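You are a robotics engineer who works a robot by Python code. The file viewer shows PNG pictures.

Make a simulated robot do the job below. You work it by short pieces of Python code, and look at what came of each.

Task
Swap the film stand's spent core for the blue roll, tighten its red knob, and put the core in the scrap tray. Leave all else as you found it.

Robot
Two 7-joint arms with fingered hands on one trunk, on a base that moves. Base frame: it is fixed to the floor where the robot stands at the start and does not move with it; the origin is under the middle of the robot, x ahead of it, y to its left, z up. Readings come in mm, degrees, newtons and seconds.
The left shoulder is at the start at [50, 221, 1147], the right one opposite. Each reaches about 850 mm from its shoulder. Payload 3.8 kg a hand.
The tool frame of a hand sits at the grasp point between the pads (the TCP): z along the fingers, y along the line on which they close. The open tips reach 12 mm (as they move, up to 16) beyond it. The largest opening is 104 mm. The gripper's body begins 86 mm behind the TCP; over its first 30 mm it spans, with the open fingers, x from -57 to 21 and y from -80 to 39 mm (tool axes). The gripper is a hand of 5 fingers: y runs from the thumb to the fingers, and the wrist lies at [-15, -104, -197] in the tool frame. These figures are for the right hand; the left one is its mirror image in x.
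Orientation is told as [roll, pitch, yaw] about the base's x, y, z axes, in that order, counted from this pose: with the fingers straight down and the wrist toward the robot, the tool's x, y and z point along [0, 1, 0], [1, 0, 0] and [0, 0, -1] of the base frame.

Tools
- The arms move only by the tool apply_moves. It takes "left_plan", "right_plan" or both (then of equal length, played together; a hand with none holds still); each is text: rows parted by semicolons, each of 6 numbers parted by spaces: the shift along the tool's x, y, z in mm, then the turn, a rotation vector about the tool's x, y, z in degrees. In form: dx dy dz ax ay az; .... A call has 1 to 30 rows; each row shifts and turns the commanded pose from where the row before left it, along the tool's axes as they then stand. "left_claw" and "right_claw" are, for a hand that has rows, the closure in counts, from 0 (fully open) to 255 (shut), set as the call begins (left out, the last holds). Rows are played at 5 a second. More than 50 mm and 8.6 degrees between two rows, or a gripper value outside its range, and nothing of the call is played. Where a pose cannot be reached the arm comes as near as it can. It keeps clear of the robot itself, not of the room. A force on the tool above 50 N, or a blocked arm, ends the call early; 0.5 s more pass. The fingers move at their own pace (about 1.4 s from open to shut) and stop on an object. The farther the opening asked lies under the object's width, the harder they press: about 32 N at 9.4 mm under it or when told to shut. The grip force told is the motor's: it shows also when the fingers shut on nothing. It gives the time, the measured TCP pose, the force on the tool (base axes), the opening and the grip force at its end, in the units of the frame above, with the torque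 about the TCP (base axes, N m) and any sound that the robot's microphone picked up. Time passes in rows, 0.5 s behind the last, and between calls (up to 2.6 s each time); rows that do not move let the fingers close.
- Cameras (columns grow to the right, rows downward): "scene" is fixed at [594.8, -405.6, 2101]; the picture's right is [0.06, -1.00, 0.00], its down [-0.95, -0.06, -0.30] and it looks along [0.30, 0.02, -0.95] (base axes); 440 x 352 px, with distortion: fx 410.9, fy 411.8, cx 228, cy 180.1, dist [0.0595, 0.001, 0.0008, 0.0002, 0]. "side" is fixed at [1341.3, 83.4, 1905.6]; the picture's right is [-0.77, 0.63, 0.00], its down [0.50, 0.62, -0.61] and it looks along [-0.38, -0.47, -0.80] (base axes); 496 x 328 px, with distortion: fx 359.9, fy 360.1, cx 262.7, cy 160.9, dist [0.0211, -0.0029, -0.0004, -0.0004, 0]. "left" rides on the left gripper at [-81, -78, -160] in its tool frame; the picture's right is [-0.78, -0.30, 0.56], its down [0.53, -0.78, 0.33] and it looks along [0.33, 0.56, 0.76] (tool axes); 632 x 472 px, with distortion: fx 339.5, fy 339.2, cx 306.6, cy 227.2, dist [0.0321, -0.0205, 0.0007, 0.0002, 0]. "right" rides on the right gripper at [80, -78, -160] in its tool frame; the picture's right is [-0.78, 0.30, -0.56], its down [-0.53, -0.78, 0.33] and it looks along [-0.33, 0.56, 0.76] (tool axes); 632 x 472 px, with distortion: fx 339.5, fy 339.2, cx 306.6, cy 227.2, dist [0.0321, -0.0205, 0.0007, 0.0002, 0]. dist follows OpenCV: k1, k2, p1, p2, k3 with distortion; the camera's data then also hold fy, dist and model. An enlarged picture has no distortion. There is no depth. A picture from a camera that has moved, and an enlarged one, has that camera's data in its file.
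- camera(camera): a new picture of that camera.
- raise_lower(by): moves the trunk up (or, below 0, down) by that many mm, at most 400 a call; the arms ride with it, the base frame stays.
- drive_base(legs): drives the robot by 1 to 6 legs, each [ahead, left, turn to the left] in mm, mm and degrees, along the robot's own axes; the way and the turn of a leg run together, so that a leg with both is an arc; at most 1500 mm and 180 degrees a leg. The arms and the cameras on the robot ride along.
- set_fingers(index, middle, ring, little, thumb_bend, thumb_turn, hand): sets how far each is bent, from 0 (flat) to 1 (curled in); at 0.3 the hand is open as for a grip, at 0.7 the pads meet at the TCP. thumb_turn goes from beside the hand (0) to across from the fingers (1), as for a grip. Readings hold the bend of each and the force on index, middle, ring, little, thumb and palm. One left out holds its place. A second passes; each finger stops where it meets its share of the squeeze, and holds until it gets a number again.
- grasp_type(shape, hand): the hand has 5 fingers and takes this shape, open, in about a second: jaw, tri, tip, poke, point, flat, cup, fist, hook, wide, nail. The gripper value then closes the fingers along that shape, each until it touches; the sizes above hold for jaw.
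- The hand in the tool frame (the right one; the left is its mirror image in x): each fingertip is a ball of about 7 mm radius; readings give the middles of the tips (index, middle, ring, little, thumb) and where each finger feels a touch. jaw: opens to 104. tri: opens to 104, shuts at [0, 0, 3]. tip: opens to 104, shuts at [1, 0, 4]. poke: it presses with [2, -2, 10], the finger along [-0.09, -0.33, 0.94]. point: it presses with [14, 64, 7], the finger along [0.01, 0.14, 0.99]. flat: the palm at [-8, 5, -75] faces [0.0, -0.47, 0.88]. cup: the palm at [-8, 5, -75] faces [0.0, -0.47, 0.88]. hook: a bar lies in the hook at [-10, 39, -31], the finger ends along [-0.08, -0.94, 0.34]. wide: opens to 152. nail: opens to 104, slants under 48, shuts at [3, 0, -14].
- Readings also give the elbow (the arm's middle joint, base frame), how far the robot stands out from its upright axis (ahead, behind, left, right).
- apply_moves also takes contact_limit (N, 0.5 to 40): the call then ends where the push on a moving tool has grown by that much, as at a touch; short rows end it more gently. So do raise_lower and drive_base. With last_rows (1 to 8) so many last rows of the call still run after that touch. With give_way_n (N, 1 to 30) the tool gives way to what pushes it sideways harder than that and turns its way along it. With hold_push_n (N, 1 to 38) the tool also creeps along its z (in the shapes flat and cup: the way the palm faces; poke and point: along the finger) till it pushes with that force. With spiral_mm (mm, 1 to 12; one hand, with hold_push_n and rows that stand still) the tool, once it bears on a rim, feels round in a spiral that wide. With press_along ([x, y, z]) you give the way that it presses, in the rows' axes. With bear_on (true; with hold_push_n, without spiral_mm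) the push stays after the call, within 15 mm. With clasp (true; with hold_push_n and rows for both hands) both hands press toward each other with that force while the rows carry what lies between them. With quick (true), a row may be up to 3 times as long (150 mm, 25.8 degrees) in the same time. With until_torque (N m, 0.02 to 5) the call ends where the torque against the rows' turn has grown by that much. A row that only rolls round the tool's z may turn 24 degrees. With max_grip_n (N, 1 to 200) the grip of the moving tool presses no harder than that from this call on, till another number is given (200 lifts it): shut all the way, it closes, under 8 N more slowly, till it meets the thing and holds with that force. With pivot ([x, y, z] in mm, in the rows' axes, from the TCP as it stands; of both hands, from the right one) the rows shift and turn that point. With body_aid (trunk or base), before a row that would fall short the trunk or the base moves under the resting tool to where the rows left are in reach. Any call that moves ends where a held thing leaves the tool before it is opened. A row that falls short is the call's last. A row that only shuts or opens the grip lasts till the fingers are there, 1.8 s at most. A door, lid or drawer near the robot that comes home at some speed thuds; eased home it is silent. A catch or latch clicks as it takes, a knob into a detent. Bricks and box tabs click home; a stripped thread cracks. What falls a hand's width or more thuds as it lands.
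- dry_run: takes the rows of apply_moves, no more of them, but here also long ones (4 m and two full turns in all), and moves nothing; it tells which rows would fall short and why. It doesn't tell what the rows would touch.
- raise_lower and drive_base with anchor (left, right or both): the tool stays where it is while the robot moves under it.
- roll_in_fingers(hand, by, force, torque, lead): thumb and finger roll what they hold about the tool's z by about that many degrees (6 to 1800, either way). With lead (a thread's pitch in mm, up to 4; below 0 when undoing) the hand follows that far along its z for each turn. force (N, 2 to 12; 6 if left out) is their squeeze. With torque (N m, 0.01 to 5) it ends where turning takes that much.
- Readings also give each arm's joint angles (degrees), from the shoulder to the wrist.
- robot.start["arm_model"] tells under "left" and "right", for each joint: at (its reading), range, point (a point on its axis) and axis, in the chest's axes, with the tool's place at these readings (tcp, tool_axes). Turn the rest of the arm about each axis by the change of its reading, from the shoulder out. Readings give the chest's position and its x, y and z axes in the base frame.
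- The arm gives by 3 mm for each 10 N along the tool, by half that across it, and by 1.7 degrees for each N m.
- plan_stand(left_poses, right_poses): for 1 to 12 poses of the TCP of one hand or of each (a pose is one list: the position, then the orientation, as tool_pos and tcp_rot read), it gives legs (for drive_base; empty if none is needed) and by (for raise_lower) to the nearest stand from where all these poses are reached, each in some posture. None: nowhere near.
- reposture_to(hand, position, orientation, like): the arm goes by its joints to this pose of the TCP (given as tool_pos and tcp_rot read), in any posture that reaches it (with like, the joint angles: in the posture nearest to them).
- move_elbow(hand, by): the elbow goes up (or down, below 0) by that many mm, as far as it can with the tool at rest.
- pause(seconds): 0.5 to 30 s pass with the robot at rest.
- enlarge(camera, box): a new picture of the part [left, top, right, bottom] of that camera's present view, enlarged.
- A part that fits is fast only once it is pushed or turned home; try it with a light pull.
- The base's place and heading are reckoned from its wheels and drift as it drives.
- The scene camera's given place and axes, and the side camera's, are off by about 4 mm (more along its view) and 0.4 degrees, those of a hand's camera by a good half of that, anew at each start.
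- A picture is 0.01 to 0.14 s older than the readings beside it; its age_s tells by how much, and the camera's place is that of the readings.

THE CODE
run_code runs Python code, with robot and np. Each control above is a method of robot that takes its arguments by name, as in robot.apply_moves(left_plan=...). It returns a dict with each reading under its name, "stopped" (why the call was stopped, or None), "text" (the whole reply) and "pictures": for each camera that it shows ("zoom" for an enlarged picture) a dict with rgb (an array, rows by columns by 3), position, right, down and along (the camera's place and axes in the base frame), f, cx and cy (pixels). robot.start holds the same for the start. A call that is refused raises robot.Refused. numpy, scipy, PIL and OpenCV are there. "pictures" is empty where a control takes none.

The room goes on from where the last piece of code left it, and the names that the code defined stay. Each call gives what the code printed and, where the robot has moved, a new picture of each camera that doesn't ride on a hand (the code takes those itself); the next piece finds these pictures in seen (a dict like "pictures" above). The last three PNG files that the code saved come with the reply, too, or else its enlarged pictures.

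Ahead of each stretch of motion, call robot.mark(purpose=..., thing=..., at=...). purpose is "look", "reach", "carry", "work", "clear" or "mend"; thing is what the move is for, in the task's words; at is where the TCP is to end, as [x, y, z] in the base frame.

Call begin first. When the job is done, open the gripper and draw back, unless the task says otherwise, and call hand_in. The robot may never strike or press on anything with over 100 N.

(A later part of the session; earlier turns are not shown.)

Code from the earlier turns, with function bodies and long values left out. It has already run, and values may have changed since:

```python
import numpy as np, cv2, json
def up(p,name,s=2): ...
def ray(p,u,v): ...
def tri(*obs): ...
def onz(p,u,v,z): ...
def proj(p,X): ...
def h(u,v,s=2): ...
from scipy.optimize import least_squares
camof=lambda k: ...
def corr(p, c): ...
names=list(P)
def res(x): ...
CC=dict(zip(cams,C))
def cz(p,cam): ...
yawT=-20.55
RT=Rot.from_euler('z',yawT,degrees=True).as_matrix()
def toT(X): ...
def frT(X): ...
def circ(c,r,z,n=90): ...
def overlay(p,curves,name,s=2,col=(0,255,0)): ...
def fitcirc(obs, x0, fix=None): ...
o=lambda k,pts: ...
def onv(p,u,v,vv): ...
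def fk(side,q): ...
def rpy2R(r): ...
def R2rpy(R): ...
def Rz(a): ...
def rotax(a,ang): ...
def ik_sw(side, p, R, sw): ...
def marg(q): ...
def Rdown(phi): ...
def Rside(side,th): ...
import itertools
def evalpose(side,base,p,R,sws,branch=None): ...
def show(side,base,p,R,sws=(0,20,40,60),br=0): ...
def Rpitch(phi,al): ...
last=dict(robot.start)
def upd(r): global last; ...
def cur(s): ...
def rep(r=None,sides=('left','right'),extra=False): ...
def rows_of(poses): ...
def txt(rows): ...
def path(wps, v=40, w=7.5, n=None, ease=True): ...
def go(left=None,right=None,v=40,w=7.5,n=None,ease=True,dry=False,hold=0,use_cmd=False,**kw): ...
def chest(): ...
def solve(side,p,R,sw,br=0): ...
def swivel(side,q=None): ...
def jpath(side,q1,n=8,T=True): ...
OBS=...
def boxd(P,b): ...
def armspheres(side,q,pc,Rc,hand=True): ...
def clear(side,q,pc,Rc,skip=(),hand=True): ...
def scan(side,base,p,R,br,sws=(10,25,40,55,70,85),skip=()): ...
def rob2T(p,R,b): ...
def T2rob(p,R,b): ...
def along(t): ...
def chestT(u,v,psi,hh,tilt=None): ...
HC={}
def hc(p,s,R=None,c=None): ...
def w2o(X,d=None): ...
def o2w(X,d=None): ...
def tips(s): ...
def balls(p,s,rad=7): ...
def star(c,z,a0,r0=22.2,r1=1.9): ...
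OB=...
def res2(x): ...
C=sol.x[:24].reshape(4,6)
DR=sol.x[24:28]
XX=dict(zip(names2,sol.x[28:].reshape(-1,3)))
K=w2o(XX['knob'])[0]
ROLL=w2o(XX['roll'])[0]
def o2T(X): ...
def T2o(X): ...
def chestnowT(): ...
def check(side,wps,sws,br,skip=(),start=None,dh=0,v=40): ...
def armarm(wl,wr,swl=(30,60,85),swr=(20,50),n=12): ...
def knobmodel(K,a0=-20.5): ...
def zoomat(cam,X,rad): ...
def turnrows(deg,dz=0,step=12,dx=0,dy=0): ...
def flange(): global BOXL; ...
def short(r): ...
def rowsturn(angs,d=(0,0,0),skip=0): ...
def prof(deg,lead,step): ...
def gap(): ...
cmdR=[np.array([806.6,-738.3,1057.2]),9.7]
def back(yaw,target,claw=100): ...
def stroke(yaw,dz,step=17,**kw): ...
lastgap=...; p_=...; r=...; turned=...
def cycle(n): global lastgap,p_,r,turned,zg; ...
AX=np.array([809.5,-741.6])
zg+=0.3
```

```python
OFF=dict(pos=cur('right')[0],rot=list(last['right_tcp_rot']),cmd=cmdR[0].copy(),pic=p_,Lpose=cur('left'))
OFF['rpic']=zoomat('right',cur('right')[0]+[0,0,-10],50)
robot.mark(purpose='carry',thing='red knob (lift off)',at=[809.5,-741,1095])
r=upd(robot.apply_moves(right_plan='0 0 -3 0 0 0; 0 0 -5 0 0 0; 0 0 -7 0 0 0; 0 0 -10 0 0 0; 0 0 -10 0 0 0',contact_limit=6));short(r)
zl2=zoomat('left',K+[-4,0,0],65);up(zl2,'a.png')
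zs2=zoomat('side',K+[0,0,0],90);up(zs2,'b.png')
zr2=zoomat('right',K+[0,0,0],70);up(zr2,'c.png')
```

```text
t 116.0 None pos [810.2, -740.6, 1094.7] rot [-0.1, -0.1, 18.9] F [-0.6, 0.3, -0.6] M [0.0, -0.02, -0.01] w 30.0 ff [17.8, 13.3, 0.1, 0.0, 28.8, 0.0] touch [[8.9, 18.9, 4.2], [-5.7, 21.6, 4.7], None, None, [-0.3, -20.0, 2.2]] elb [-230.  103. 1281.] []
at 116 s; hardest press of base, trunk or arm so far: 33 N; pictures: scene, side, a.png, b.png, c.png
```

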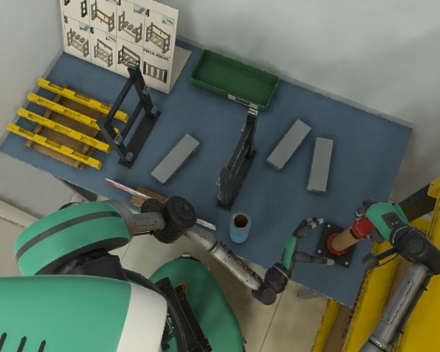

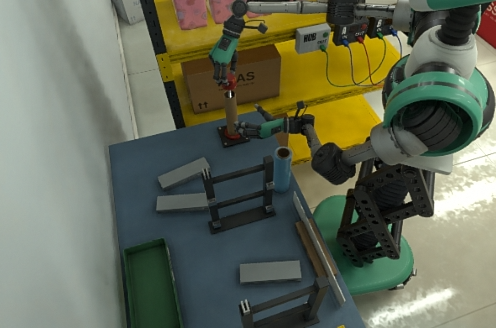

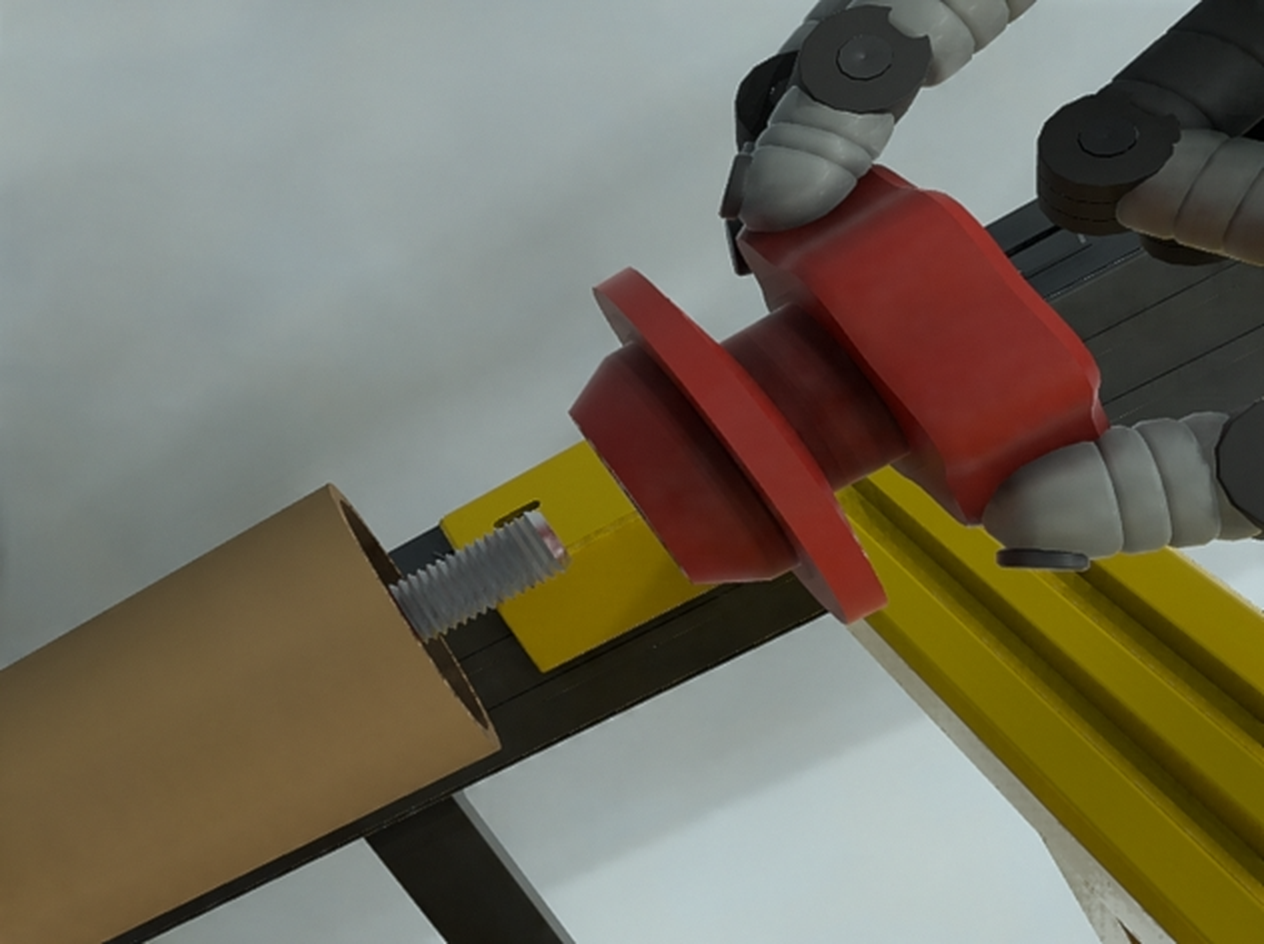

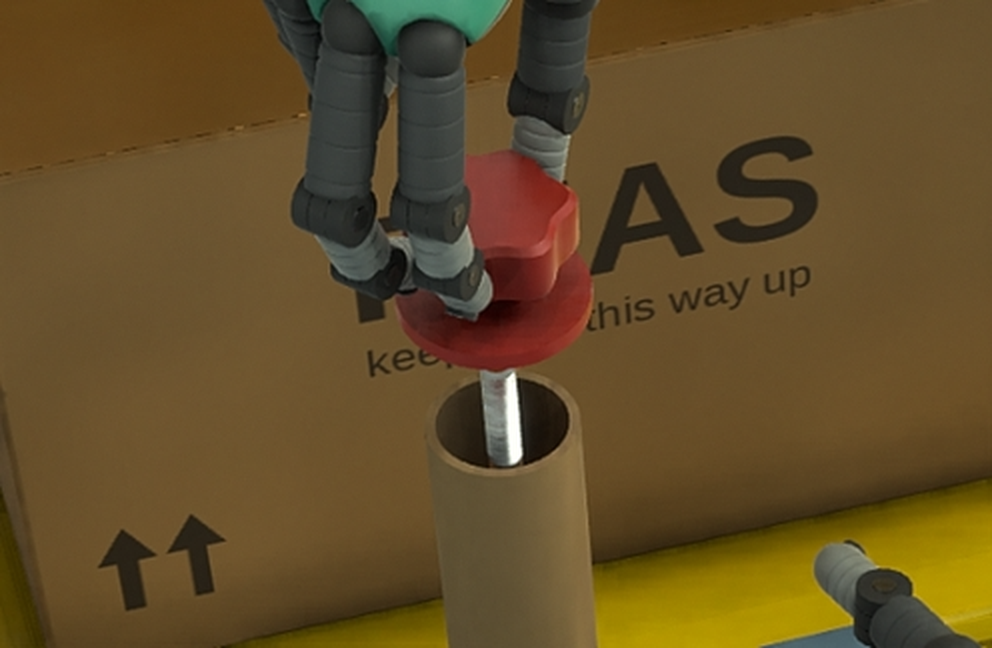

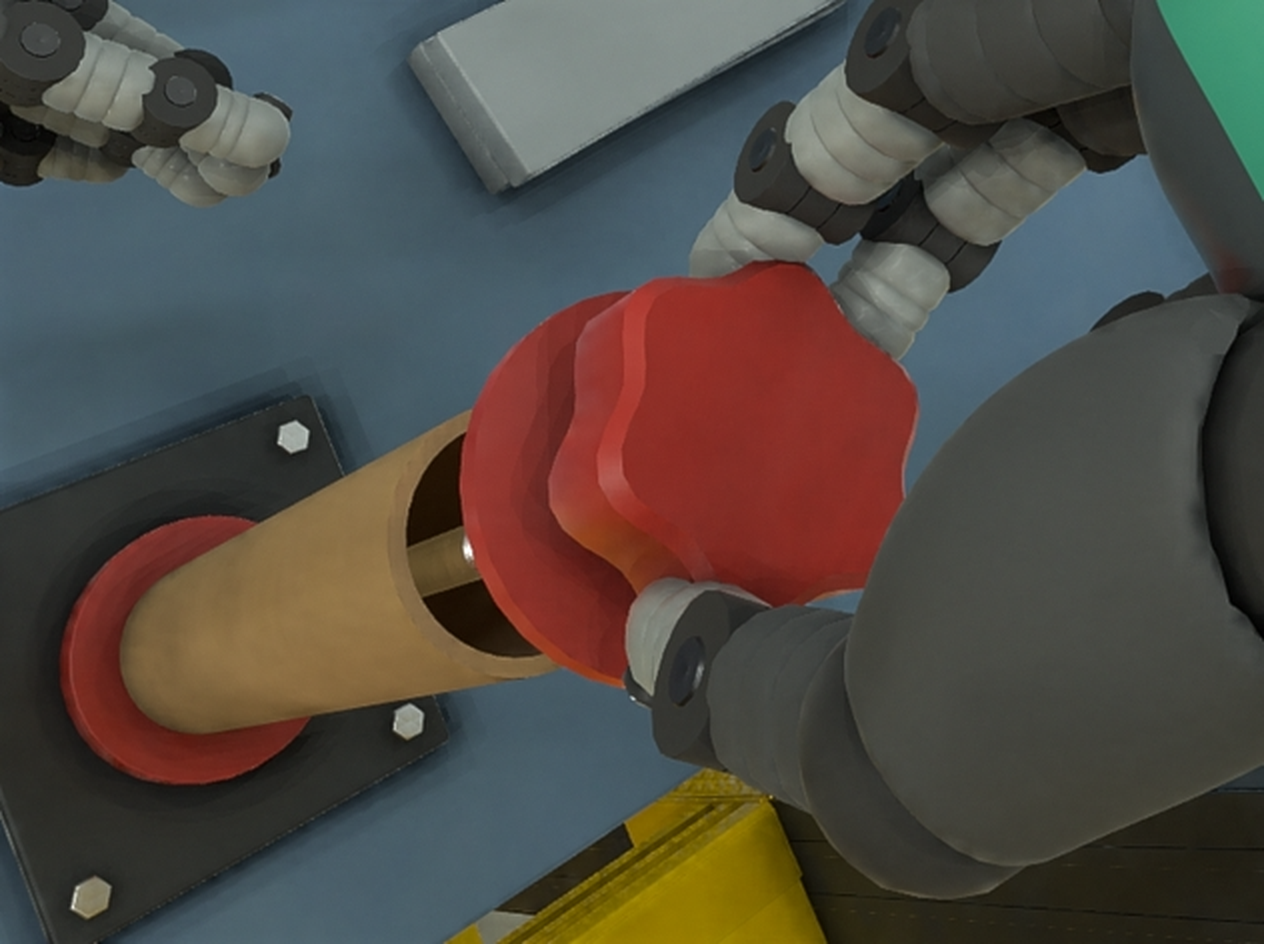

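```python
pcT,RcT=chestnowT();print(pcT,o2T([*AX,1000]))
def solT(side,p,R,sw,br,dh=0):
    r=ik_sw(side,RcT.T@(np.array(p,float)-pcT-[0,0,dh]),RcT.T@R,sw);return None if r is None else r[0][br]
def sph(side,p,R,sw,br):
    q=solT(side,p,R,sw,br);return None if q is None else (q,*armspheres(side,q,pcT,RcT))
def cyl_d(P,rr,c,r,z0,z1):
    dh=np.maximum(np.linalg.norm(P[:,:2]-c,axis=1)-r,0);dz=np.maximum(np.maximum(z0-P[:,2],P[:,2]-z1),0);return (np.hypot(dh,dz)-rr).min()
SP=np.array([158,100.]);RO=o2T(ROLL)[:2]
later=[sph('left',[*SP,993],Rside('left',-55),w,1) for w in (30,60)]+[sph('left',[*RO,972],Rside('left',-45),w,1) for w in (10,30)]
out=[]
for u in range(50,281,15):
  for v in range(190,401,15):
    c=np.array([u,v]);d0=min(boxd(np.array([[u,v,820.]]),OBS[k])[0] for k in ('plA','plB','frameR'))-22
    d0=min(d0,np.linalg.norm(c-RO)-51,boxd(np.array([[u,v,820.]]),([102,47,800],[212,157,830]))[0]-22)
    d2=min(cyl_d(P,rr,c,22,804,1002) for q,P,rr in later)
    if min(d0,d2)<25: continue
    best=None
    for th in range(-60,1,10):
        d1=999;m=999
        for w in (25,55):
            s_=sph('left',[u,v,954],Rside('left',th),w,1)
            if s_ is None: d1=-99;break
            q,P,rr=s_;m=min(m,marg(q),q[3]-15)
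            d1=min(d1,cyl_d(P,rr,RO,29,804,1002),cyl_d(P,rr,SP,6,804,1042),clear('left',q,pcT,RcT,skip=('roll','stand'))[0])
        sc_=min(d1,m*4)
        if best is None or sc_>best[0]: best=(sc_,th,round(d1),round(m))
    out.append((round(min(best[0],d2,d0+15)),u,v,best[1:],round(d0),round(d2)))
out.sort(reverse=True)
for o_ in out[:15]:print(o_)
# parking place of the right hand
Ls=[sph('left',[*SP,z],Rside('left',-55),w,1) for z in (975,1100,1215) for w in (30,60)]+[sph('left',[*RO,z],Rside('left',-45),30,1) for z in (975,1200)]
LP=np.concatenate([a[1] for a in Ls]);Lr=np.concatenate([a[2] for a in Ls])
out=[]
for u,v,z,al,ph in itertools.product(range(-200,121,40),(60,100,140),range(1000,1401,50),(0,25,50,70),(-20,10,40)):
    R=Rpitch(ph,al);d=999;m=999
    for w in (35,70):
        s_=sph('right',[u,v,z],R,w,0)
        if s_ is None: d=-99;break
        q,P,rr=s_;P=np.r_[P,[np.array([u,v,z])+R[:,2]*20]];rr=np.r_[rr,32];m=min(m,marg(q))
        d=min(d,(np.linalg.norm(P[:,None]-LP[None],axis=2)-rr[:,None]-Lr[None]).min(),cyl_d(P,rr,SP,29,804,1260))
        if d<30:break
        d=min(d,min((boxd(P,b)-rr).min() for b in OBS.values()))
    if d>=35 and m>8: out.append((round(np.linalg.norm(np.array([u,v,z])-[157,102,1095])+2*al),u,v,z,al,ph,round(d),round(m)))
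out.sort()
for o_ in out[:20]:print(o_)
```

```text
[-329.31  509.12 1332.81] [ 158.42   98.74 1000.51]
(46, 200, 250, (-20, 46, 12), 63, 47)
(40, 215, 250, (-20, 40, 12), 48, 53)
(40, 170, 250, (-30, 40, 11), 71, 41)
(37, 230, 250, (-20, 37, 11), 33, 61)
(37, 185, 250, (-20, 52, 9), 71, 43)
(37, 170, 265, (-30, 37, 10), 86, 56)
(35, 155, 250, (-40, 35, 16), 71, 42)
(35, 140, 250, (-40, 35, 13), 71, 35)
(33, 200, 265, (-20, 33, 9), 63, 61)
(31, 215, 280, (-10, 51, 8), 48, 80)
(31, 125, 250, (-40, 34, 11), 71, 31)
(30, 185, 265, (-30, 30, 12), 78, 58)
(30, 155, 265, (-30, 33, 7), 86, 55)
(29, 200, 235, (-30, 29, 17), 56, 33)
(28, 230, 205, (-30, 47, 8), 29, 28)
(225, 0, 60, 1250, 0, -20, 40, 8)
(258, 120, 100, 1350, 0, -20, 39, 10)
(258, 120, 100, 1350, 0, 10, 39, 16)
(259, -40, 60, 1150, 25, -20, 40, 11)
(260, 120, 140, 1350, 0, 10, 43, 14)
(266, 80, 100, 1350, 0, 10, 37, 11)
(269, 80, 140, 1350, 0, 10, 37, 10)
(281, -120, 100, 1050, 0, -20, 46, 9)
(293, -120, 100, 1000, 0, -20, 45, 13)
(293, 0, 60, 1200, 50, 10, 36, 29)
(297, -80, 60, 1150, 25, 10, 46, 21)
(301, -40, 60, 1100, 50, -20, 37, 15)
(307, 120, 100, 1400, 0, -20, 61, 9)
(307, 120, 100, 1400, 0, 10, 61, 14)
(308, 120, 100, 1350, 25, -20, 40, 27)
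(309, -40, 60, 1150, 50, -20, 58, 10)
(310, 120, 140, 1350, 25, -20, 40, 23)
(310, 120, 140, 1350, 25, 10, 43, 36)
(310, 120, 140, 1400, 0, 10, 73, 12)
(310, 120, 140, 1400, 0, 40, 54, 11)
at 116 s; hardest press of base, trunk or arm so far: 33 N; pictures: none, as the robot has not moved
```

```python
print('swivels',swivel('left'),swivel('right'))
OBS['shelf2']=([-830,-500,1430],[367,-5,1530])
for pk in [(120,150,1355,20,-10),(130,140,1350,15,-10),(110,130,1350,25,0),(140,150,1350,25,-20)]:
    R=Rpitch(pk[4],pk[3]);print(pk)
    for w in (45,60,75,85):
        q,P,rr=sph('right',pk[:3],R,w,0);P=np.r_[P,[np.array(pk[:3])+R[:,2]*20]];rr=np.r_[rr,32]
        print('  ',w,q.round(0),'elb',P[7:9].mean(0).round(0),clear('right',q,pcT,RcT),'L',round((np.linalg.norm(P[:,None]-LP[None],axis=2)-rr[:,None]-Lr[None]).min()),'roll',round(cyl_d(P,rr,SP,29,804,1255)))
# the core as the left camera sees it
lp=robot.camera(camera='left')['pictures']['left'];q=hc(lp,'left')
zc_=robot.enlarge(camera='left',box=[150,190,530,472])['pictures']['zoom']
overlay(hc(zc_,'left'),[circ(AX,21.8,z) for z in (825,900,975,1020)]+[circ(AX,33,825),circ(AX,5,1041)]+balls(zc_,'left'),'a.png')
```

```text
swivels 57 68
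(120, 150, 1355, 20, -10)
   45 [ 73.  18. -37.  99.  43. -87.  25.] elb [-260.   82. 1268.] (92, 'shelf2') L 40 roll 54
   60 [ 81.  27. -50.  99.  53. -79.  32.] elb [-288.   56. 1309.] (61, 'shelf2') L 40 roll 54
   75 [ 93.  33. -65.  99.  62. -70.  38.] elb [-314.   43. 1357.] (15, 'shelf2') L 40 roll 54
   85 [102.  36. -76.  99.  68. -64.  41.] elb [-330.   42. 1391.] (0, 'shelf2') L 40 roll 54
(130, 140, 1350, 15, -10)
   45 [ 76.  16. -38.  91.  46. -89.  22.] elb [-248.   87. 1283.] (82, 'shelf2') L 50 roll 45
   60 [ 84.  24. -51.  91.  56. -81.  28.] elb [-275.   63. 1321.] (54, 'shelf2') L 50 roll 45
   75 [ 95.  30. -66.  91.  66. -73.  33.] elb [-299.   51. 1366.] (16, 'shelf2') L 50 roll 45
   85 [103.  33. -77.  91.  73. -66.  36.] elb [-313.   50. 1398.] (7, 'shelf2') L 50 roll 45
(110, 130, 1350, 25, 0)
   45 [ 69.  26. -35. 101.  55. -76.  14.] elb [-297.   62. 1254.] (57, 'shelf2') L 45 roll 48
   60 [ 78.  35. -48. 101.  63. -67.  20.] elb [-328.   38. 1297.] (55, 'shelf2') L 45 roll 48
   75 [ 91.  42. -65. 101.  71. -57.  25.] elb [-354.   28. 1346.] (16, 'shelf2') L 45 roll 48
   85 [101.  44. -78. 101.  77. -50.  27.] elb [-369.   28. 1382.] (-8, 'shelf2') L 45 roll 48
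(140, 150, 1350, 25, -20)
   45 [ 70.  14. -39. 100.  29. -88.  33.] elb [-246.   97. 1255.] (91, 'shelf2') L 55 roll 47
   60 [ 79.  23. -51. 100.  38. -82.  42.] elb [-271.   68. 1297.] (76, 'shelf2') L 55 roll 47
   75 [ 91.  29. -65. 100.  47. -74.  50.] elb [-294.   52. 1346.] (28, 'shelf2') L 55 roll 47
   85 [100.  32. -76. 100.  52. -69.  55.] elb [-308.   49. 1381.] (8, 'shelf2') L 55 roll 47
at 116 s; hardest press of base, trunk or arm so far: 33 N; pictures: a.png
```

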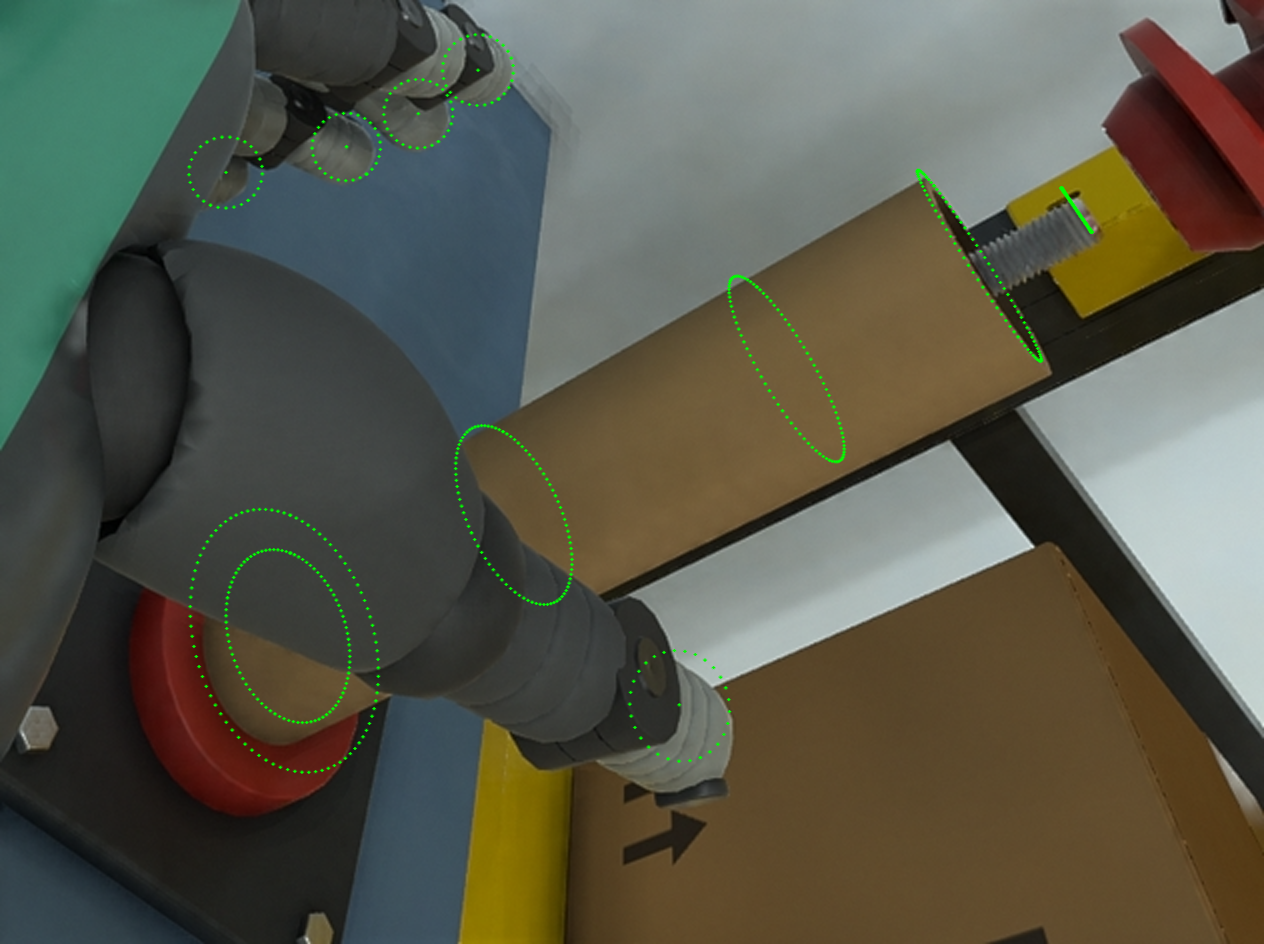

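```python
zl_a=robot.enlarge(camera='left',box=[20,20,340,260])['pictures']['zoom']
zl_b=robot.enlarge(camera='left',box=[120,340,296,472])['pictures']['zoom']
zr_a=robot.enlarge(camera='right',box=[0,0,400,300])['pictures']['zoom']
up(zl_a,'a.png');up(zl_b,'b.png');up(zr_a,'c.png')
R3={s:cur(s)[1] for s in ['left','right']};zr3=zr2;zl3=zl2
```

```text
at 116 s; hardest press of base, trunk or arm so far: 33 N; pictures: a.png, b.png, c.png
```

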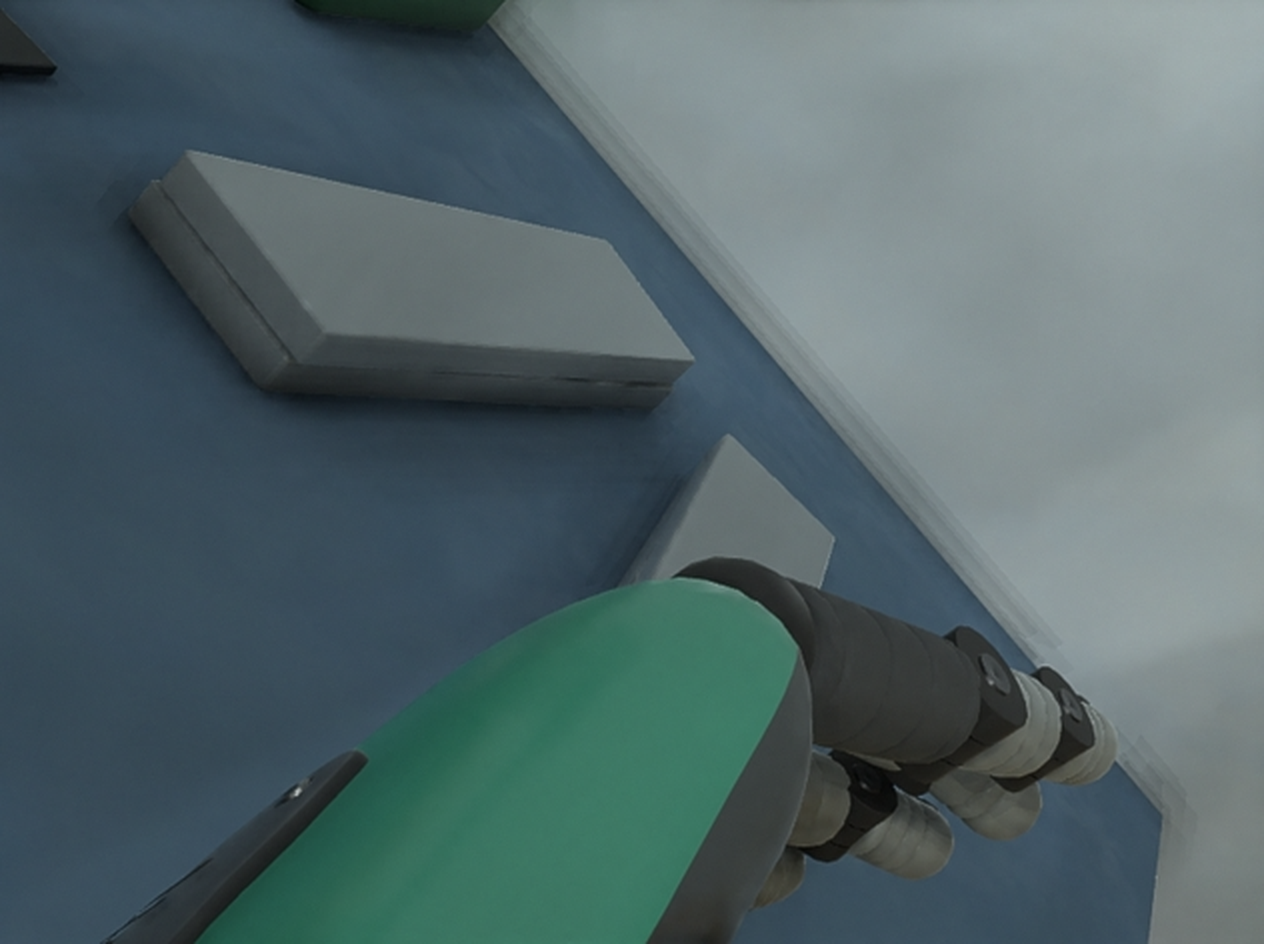

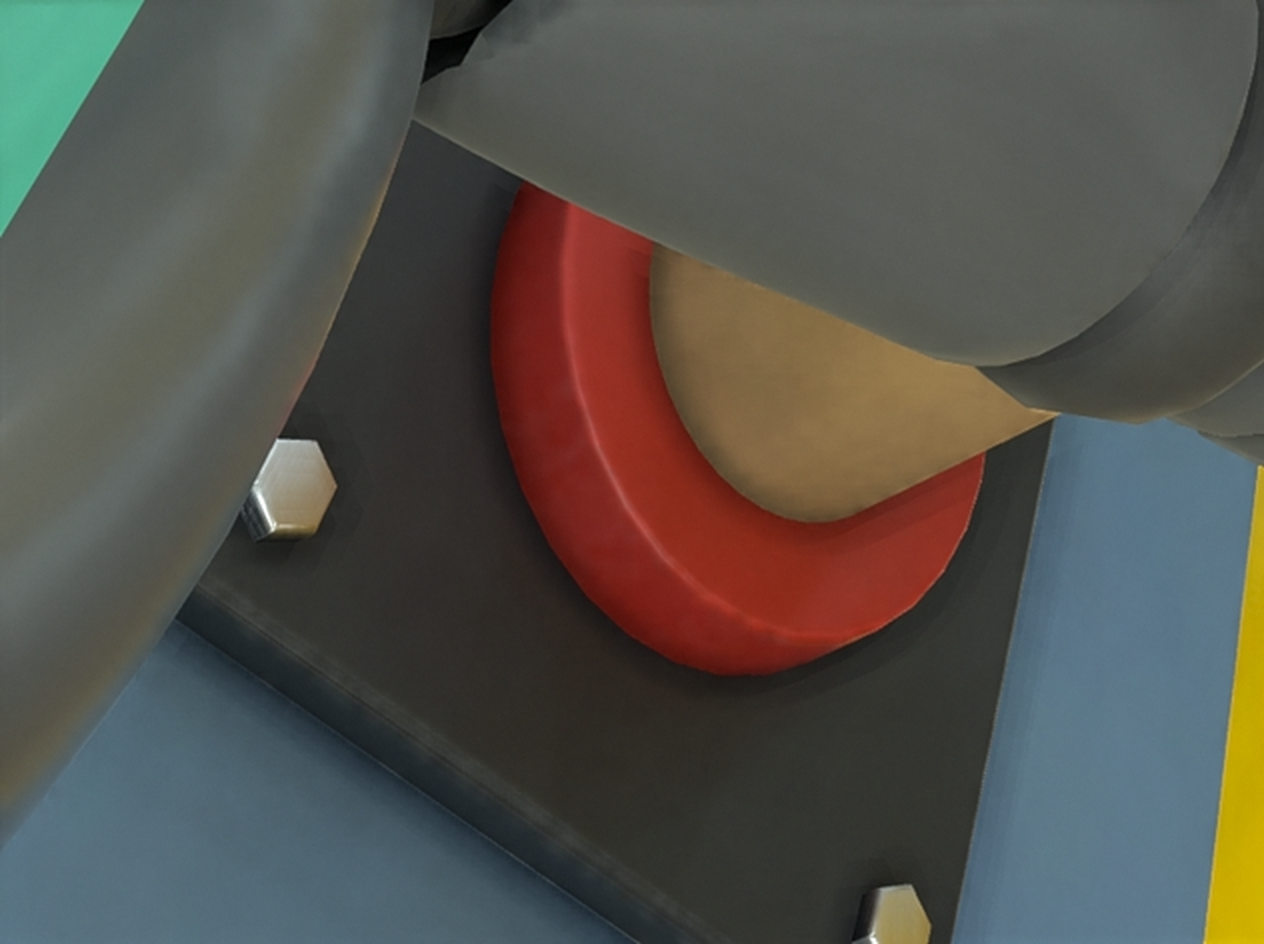

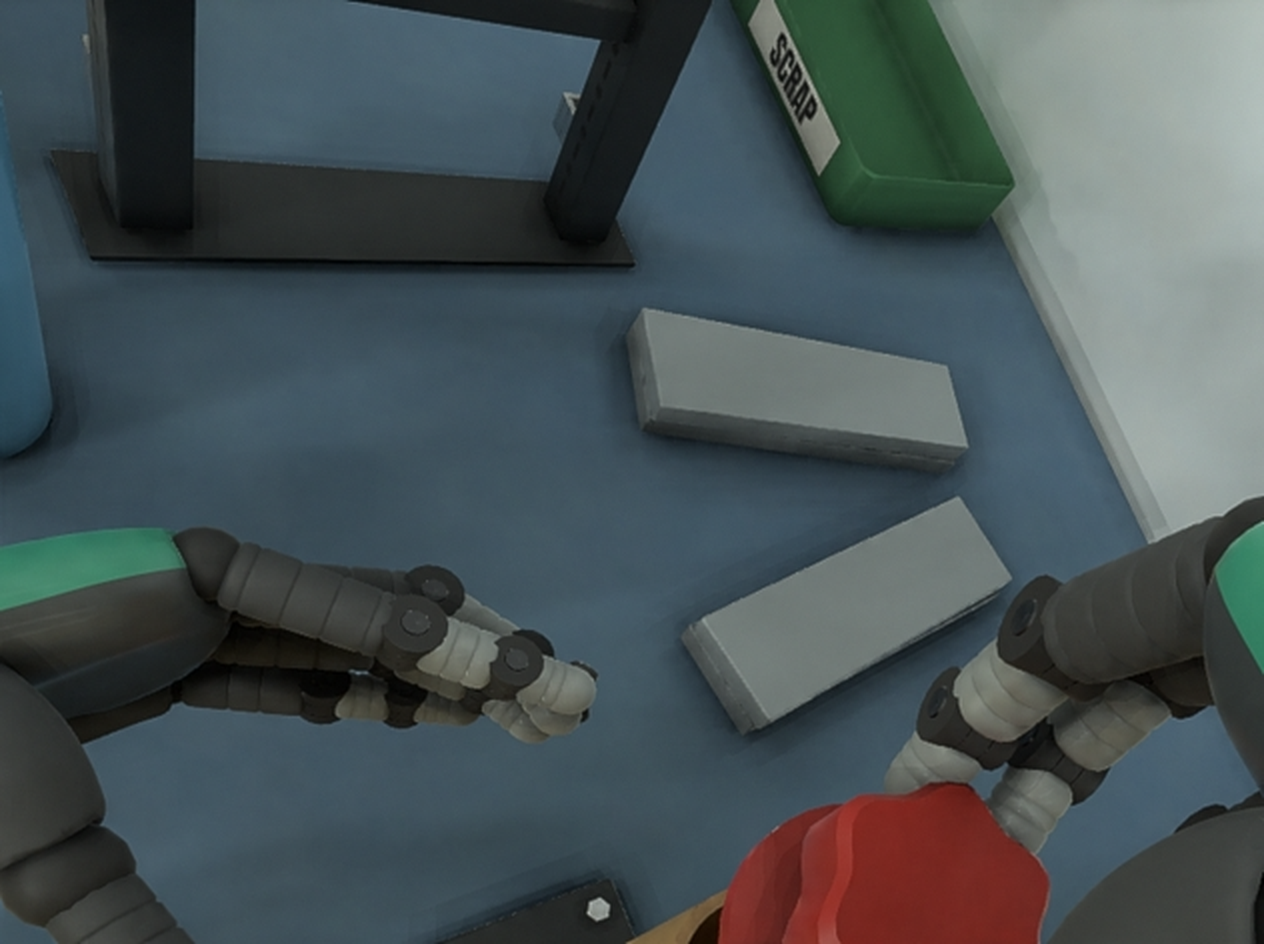

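```python
b4=XX['b1']+XX['b3']-XX['b2']
print((proj(hc(zr3,'right'),w2o(np.array([XX['b1'],XX['b2'],XX['b3'],b4])))*2).round())
OB2=list(OB)
for p,s,lst in [(zl_a,'left',[((189,151),'Anl'),((326,334),'Anr'),((607,241),'Afl'),((694,361),'Afr'),((729,434),'Bfl'),((835,539),'Bfr'),((56,66),'Ffr')]),
                (zl_b,'left',[((296,484),'b2'),((902,922),'b3')]),(zl3,'left',[((556,536),'rod')]),
                (zr_a,'right',[((645,309),'Anl'),((659,409),'Anr'),((946,365),'Afl'),((968,447),'Afr'),((958,497),'Bfl'),((1012,578),'Bfr'),((703,620),'Bnl'),((770,722),'Bnr'),((50,151),'Fnl'),((91,257),'Fnr'),((634,263),'Ffr'),((599,909),'b1')]),
                (zr3,'right',[((292,437),'b1'),((90,897),'b3')])]:
    for uv,n in lst: OB2.append((p,s,R3[s],h(*uv),n,0.6,1))
TL=tips('left');OB2.append((zr_a,'right',R3['right'],h(572,690),TL[0],1.0,1))
OB2.append((zs2,'side',None,h(499,372),'rod',1.5,0))
names2=names+['rk1','rk2','rod'];X0=np.array([XX[n] for n in names2[:-1]]+[[815,-740,1041]])
OBsave=OB;OB=OB2
def res3(x):
    X=x[28:].reshape(-1,3);return np.r_[res2(x),(X[-1]-X[names2.index('knob')])[:2]/0.5]
sol=least_squares(res3,np.r_[C.ravel(),DR,X0.ravel()],loss='soft_l1')
C2=sol.x[:24].reshape(4,6);DR2=sol.x[24:28];XX2=dict(zip(names2,sol.x[28:].reshape(-1,3)))
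print(C2,DR2,np.sqrt(np.mean(sol.fun**2)));print(sol.fun[2*(len(OBsave)-18):2*len(OB)].round(1))
for n in ['knob','rod','roll','b1','Pnr','Afl','Fnr']: print(n,XX2[n],w2o(XX2[n],DR2))
```

```text
[[290. 427.]
 [-37. 554.]
 [ 87. 884.]
 [405. 710.]]
[[ 0.28 -4.14 11.85 -0.01 -0.23 -0.18]
 [ 4.84  1.25  2.97  0.27  0.13  0.  ]
 [-5.26  4.64  4.91  0.09  0.2  -0.03]
 [ 1.58  2.69  3.2   0.06 -0.23  0.07]] [-7.2   3.33 -0.43 -0.3 ] 0.7492329626567021
[-0.3 -0.1  0.5  0.2 -0.1 -0.2  1.5 -0.  -0.1 -0.3 -0.2 -0.1  0.9  0.4  0.4 -0.3  1.   1.5 -0.4  0.6 -0.3  0.7 -0.2  0.8  0.8 -0.1  0.9 -0.8 -0.4
  0.2 -0.7  0.4  2.1  0.3 -0.1 -0.1  0.4 -0.1  0.5  0.1 -0.4 -0.2  0.6  0.2 -1.   0.1  0.  -0.2 -0.3  0.2 -0.2 -0.6  0.4  0.3 -0.7 -0.8 -1.6 -0.5
  0.4 -1.8  0.8  0.3  0.1 -0.1  0.2 -0.6  0.3  0.9 -0.9  0.3 -0.7 -0.9  0.4  0.6  0.4  0.2  0.3 -0.  -1.3  0.6 -0.2 -0.2 -0.4  0.1 -1.8  1.4  0.2
 -1.2]
knob [ 819.54 -742.29 1055.92] [[ 809.55 -740.55 1055.49]]
rod [ 819.23 -742.46 1041.56] [[ 809.23 -740.73 1041.13]]
roll [ 833.99 -430.96  999.52] [[ 825.62 -429.31  999.09]]
b1 [ 876.35 -716.81  810.56] [[ 866.49 -715.38  810.13]]
Pnr [ 924.28 -389.85 1100.66] [[ 916.13 -388.67 1100.23]]
Afl [1238.37 -612.87  827.3 ] [[1229.05 -613.33  826.87]]
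Fnr [ 906.88 -397.55  801.97] [[ 898.69 -396.28  801.54]]
at 116 s; hardest press of base, trunk or arm so far: 33 N; pictures: none, as the robot has not moved
```

```python
C,DR,XX=C2,DR2,XX2
CC['scene'],CC['side']=C[0],C[1];HC['right'],HC['left']=C[2],C[3]
O=np.r_[XX['knob'][:2]-(RT@np.array([157,102,0]))[:2],0];RoT=Rz(DR[3])@RT; yawO=yawT+DR[3]
for k in ('table','frameR','frameRtop','frameL','frameLtop','sign','roll','plA','plB','plC'): OBS[k][1][2]-=4
OBS['stand']=([102,47,800],[212,157,825]);OBS['rod']=([152,97,800],[162,107,1042])
ROLL=w2o(XX['roll'])[0];AX=np.array([809.5,-740.9]);pcT,RcT=chestnowT()
print(o2T(ROLL),[o2T(w2o(XX[n])[0]) for n in ('Pnr','Sr','Bnl','rk1')])
wR=[(np.r_[AX,1170],Rpitch(8,3)),(T2o([140,150,1350]),Rpitch(-20+yawO,25))]
wL=[(np.r_[AX,972],Rside('left',-55+yawO))]
check('right',wR,(55,68,78),0);check('left',wL,(40,57,70),1);print(armarm(wL,wR,(57,),(55,75)))
d=go(left=wL,right=wR,dry=True)
```

```text
[ 61.25 398.58 999.52] [array([ 131.37,  468.78, 1100.66]), array([ 42.58, 472.12, 867.34]), array([287.29, 249.64, 826.89]), array([ 369.52,  -36.53, 1138.18])]
  right sw 55 clear (5, 'shelf2', 4) of 11 margin 32 q4min 44 end q [ 76.  20. -47. 100.  35. -83.  39.]
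  right sw 68 clear (4, 'shelf2', 4) of 11 margin 36 q4min 44 end q [ 85.  27. -58. 100.  43. -77.  46.]
  right sw 78 clear (4, 'shelf2', 4) of 11 margin 37 q4min 44 end q [ 93.  30. -68. 100.  49. -72.  51.]
  left sw 40 clear (43, 'rod', 4) of 4 margin 13 q4min 38 end q [ 37. -10. -68.  38. 115.  71.  25.]
  left sw 57 clear (43, 'rod', 4) of 4 margin 14 q4min 38 end q [ 43.  -9. -83.  38. 130.  76.  28.]
  left sw 70 clear (43, 'rod', 4) of 4 margin 14 q4min 38 end q [ 47.  -9. -94.  38. 142.  79.  31.]
[118, 132, 158, 191, 213, 218, 224, 229, 235, 240, 244, 247, 248]
11 rows: every row is in reach
left fingertips at the last pose, as now bent (base frame): [[867.0, -729.0, 978.0], [869.0, -730.0, 961.0], [869.0, -726.0, 944.0], [861.0, -708.0, 929.0], [754.0, -757.0, 972.0]]
right fingertips at the last pose, as now bent (base frame): [[834.0, -697.0, 1355.0], [822.0, -713.0, 1357.0], [770.0, -688.0, 1407.0], [759.0, -695.0, 1411.0], [794.0, -677.0, 1336.0]]
at 116 s; hardest press of base, trunk or arm so far: 33 N; pictures: scene, side
```

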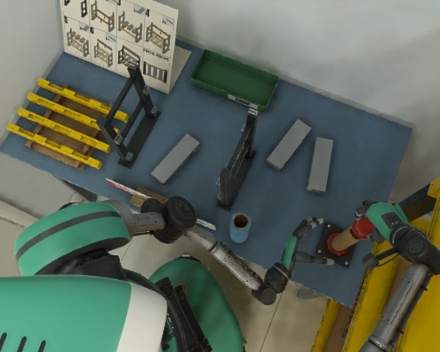

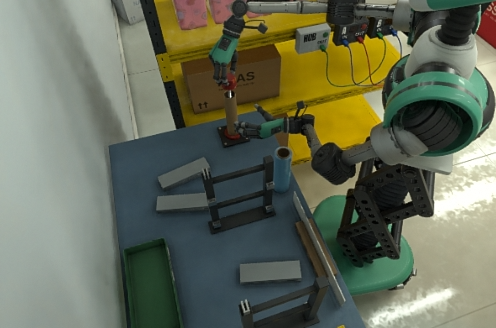

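```python
wR=[(np.r_[AX+[0,4],1150],Rpitch(-22,4)),(T2o([140,150,1350]),Rpitch(-22+yawO,25))]
check('right',wR,(55,68,78),0);print(armarm(wL,wR,(57,),(55,75)))
robot.mark(purpose='reach',thing='spent core',at=[AX[0],AX[1],972])
r=go(left=wL,right=wR,v=36,w=7.5,left_claw=50);rep(r);print(last['chest position'],swivel('left'),swivel('right'),o2T(r['right_elbow']),r['right_touch'])
zl2=zoomat('left',np.r_[AX,985],80)
overlay(hc(zl2,'left'),[circ(AX,21.8,z) for z in (972,1020)]+[circ(AX,5,1041)]+balls(zl2,'left'),'a.png')
zs2=zoomat('scene',np.r_[AX,985],90);up(zs2,'b.png')
```

```text
right sw 55 clear (58, 'goods', 0) of 13 margin 30 q4min 44 end q [ 76.  20. -47. 100.  33. -85.  40.]
  right sw 68 clear (53, 'shelf2', 13) of 13 margin 36 q4min 44 end q [ 85.  26. -58. 100.  41. -79.  48.]
  right sw 78 clear (25, 'shelf2', 13) of 13 margin 37 q4min 44 end q [ 93.  30. -68. 100.  47. -74.  53.]
[118, 118, 120, 125, 132, 142, 151, 155, 168, 187, 212, 235, 248]
t 119.1 stopped: None
  left pos [811.2, -739.9, 972.2] rot [-90.2, -0.3, 13.9] F [-0.2, 0.0, -0.5] M [0.01, -0.04, -0.01] w 85.6 g 0.0
     q [43.7, -7.5, -84.9, 39.6, 131.9, 76.8, 28.1] elb [757.0, -307.8, 1123.2] ff [0.0, 0.1, 0.0, 0.0, 0.0, 0.1]
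  right pos [809.9, -688.9, 1349.0] rot [-0.2, -25.1, -42.5] F [0.1, 0.3, -1.3] M [-0.04, -0.01, 0.02] w 30.3 g 31.8
     q [98.6, 31.0, -74.2, 100.2, 50.2, -71.0, 56.0] elb [358.7, -620.4, 1376.9] ff [19.6, 13.9, 0.1, 0.1, 29.5, 0.0]
  * right_touch [[9.5, 20.6, 4.4], [-6.1, 21.8, 5.4], None, None, [1.2, -20.0, 2.9]]
  * left joints allow a turn about the tool's z of [10.0, -80.0]
  * right joints allow a turn about the tool's z of [130.0, -120.0]
  * hardest press of base, trunk or arm so far 33 N
  * stops so far 1
[501.1, -183.4, 1331.4] 59 84 [-307.09   53.82 1377.33] [[9.5, 20.6, 4.4], [-6.1, 21.8, 5.4], None, None, [1.2, -20.0, 2.9]]
at 119 s; hardest press of base, trunk or arm so far: 33 N; pictures: scene, side, a.png, b.png
```

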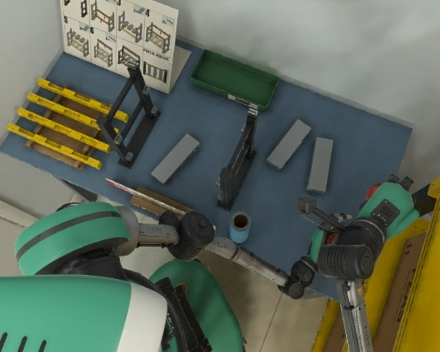

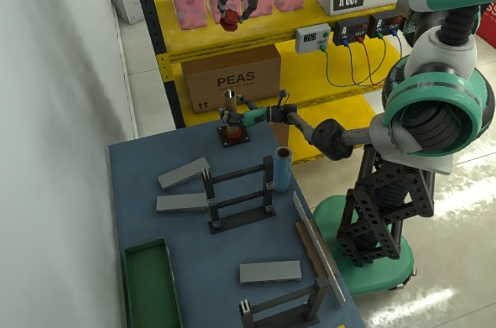

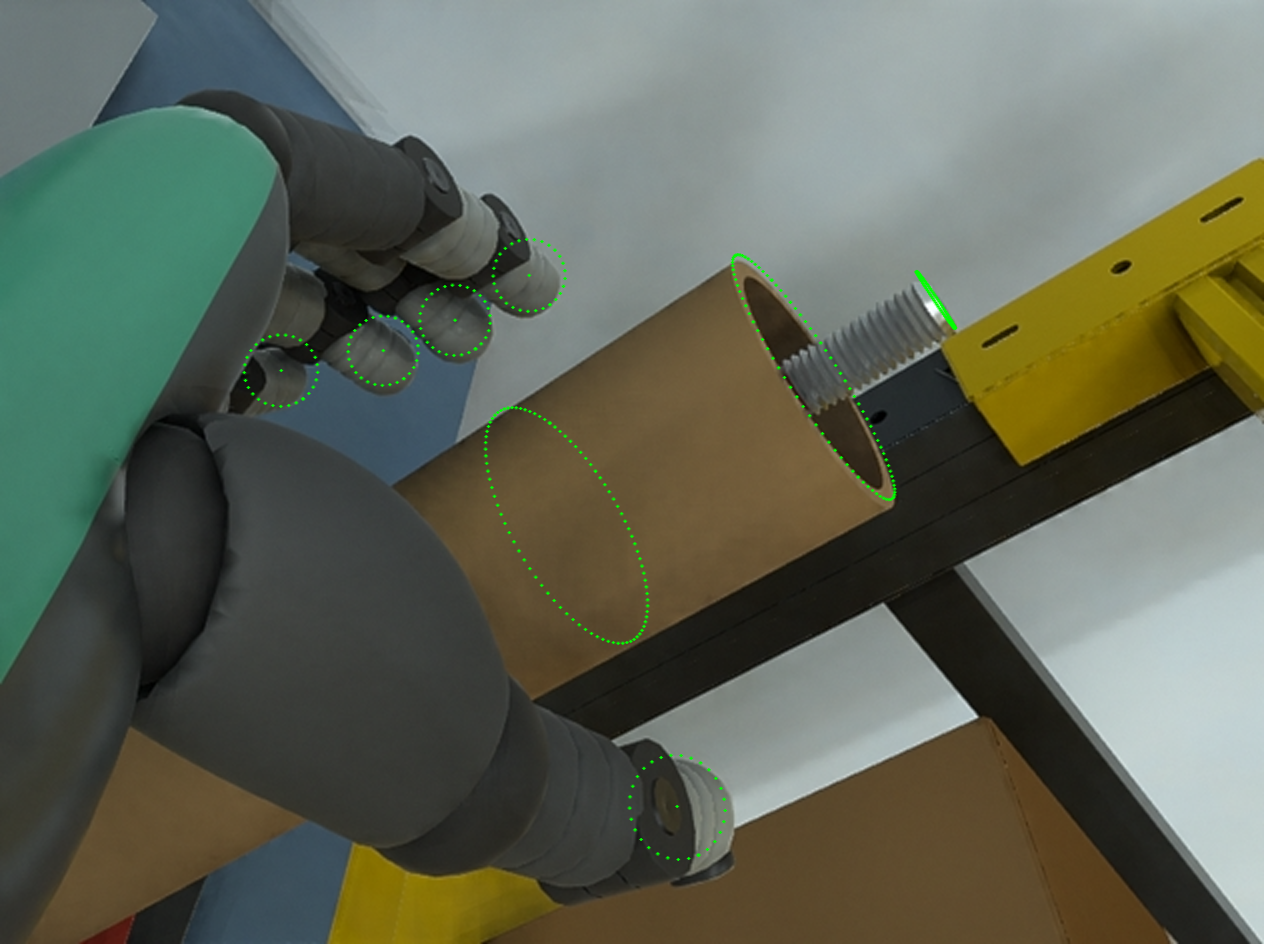

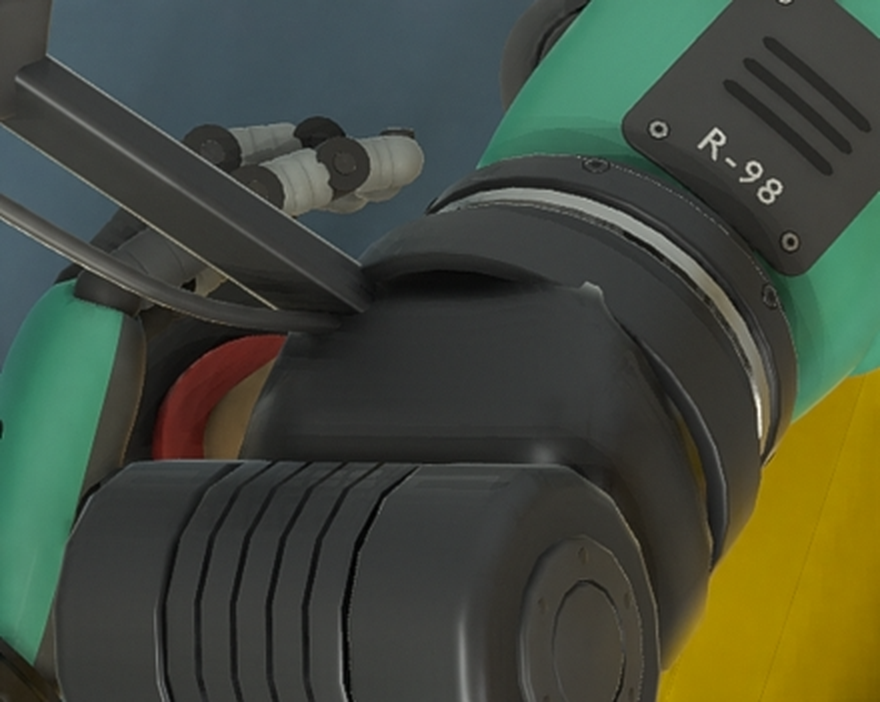

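```python
r=upd(robot.apply_moves(left_plan='0 0 0 0 0 0',left_claw=255,max_grip_n=20));rep(r,('left',));print(r['left_fingertips'])
robot.mark(purpose='carry',thing='spent core (off the rod)',at=[AX[0],AX[1],1207])
r=upd(robot.apply_moves(left_plan='-3 0 0 0 0 0; -6 0 0 0 0 0; -8 0 0 0 0 0; -8 0 0 0 0 0',contact_limit=10));rep(r,('left',))
zs2=zoomat('side',np.r_[AX,940],150);up(zs2,'a.png');lp=robot.camera(camera='left')['pictures']['left'];up(lp,'b.png')
```

```text
t 121.7 stopped: None
  left pos [811.4, -739.6, 972.0] rot [-90.2, -0.4, 13.9] F [1.0, 0.3, -0.1] M [0.05, -0.06, 0.02] w 37.6 g 2.9
     q [43.7, -7.4, -85.0, 39.7, 132.0, 76.8, 28.0] elb [756.6, -305.9, 1123.8] ff [0.7, 0.0, 0.0, 1.2, 1.3, 0.0]
  * left_mean force [-0.16, 0.04, 0.16]
  * left_touch [[-6.2, 15.4, 2.4], None, None, [44.1, 14.4, -8.4], [-1.5, -27.4, 2.2]]
  * right_mean force [0.0, -0.08, -0.61]
  * right_touch [[8.4, 19.9, 4.3], [-5.9, 21.5, 5.1], None, None, [0.9, -20.3, 2.7]]
  * left joints allow a turn about the tool's z of [10.0, -80.0]
  * hardest press of base, trunk or arm so far 33 N
  * stops so far 1
[[-6.2, 21.2, 4.3], [10.8, 21.2, 4.4], [26.4, 23.5, 0.6], [43.4, 17.8, -12.0], [0.0, -34.3, 4.7]]
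t 123.2 stopped: None
  left pos [810.8, -741.3, 997.1] rot [-89.9, -0.3, 14.4] F [-0.2, -0.1, -0.6] M [0.02, -0.02, -0.02] w 32.6 g 19.9
     q [44.3, -3.7, -82.9, 48.8, 132.7, 79.4, 22.2] elb [773.7, -300.9, 1121.8] ff [11.2, 5.8, 1.8, 0.9, 20.2, 0.0]
  * left_touch [[-5.9, 16.6, 2.2], [11.1, 17.3, 1.9], [26.9, 16.7, 1.1], [42.3, 14.7, -9.0], [-1.2, -26.0, 2.9]]
  * right_touch [[8.1, 20.2, 3.1], [-5.4, 21.6, 4.8], None, None, [-0.2, -20.8, 2.9]]
  * left joints allow a turn about the tool's z of [40.0, -80.0]
  * hardest press of base, trunk or arm so far 33 N
  * stops so far 1
at 123 s; hardest press of base, trunk or arm so far: 33 N; pictures: scene, side, a.png, b.png
```

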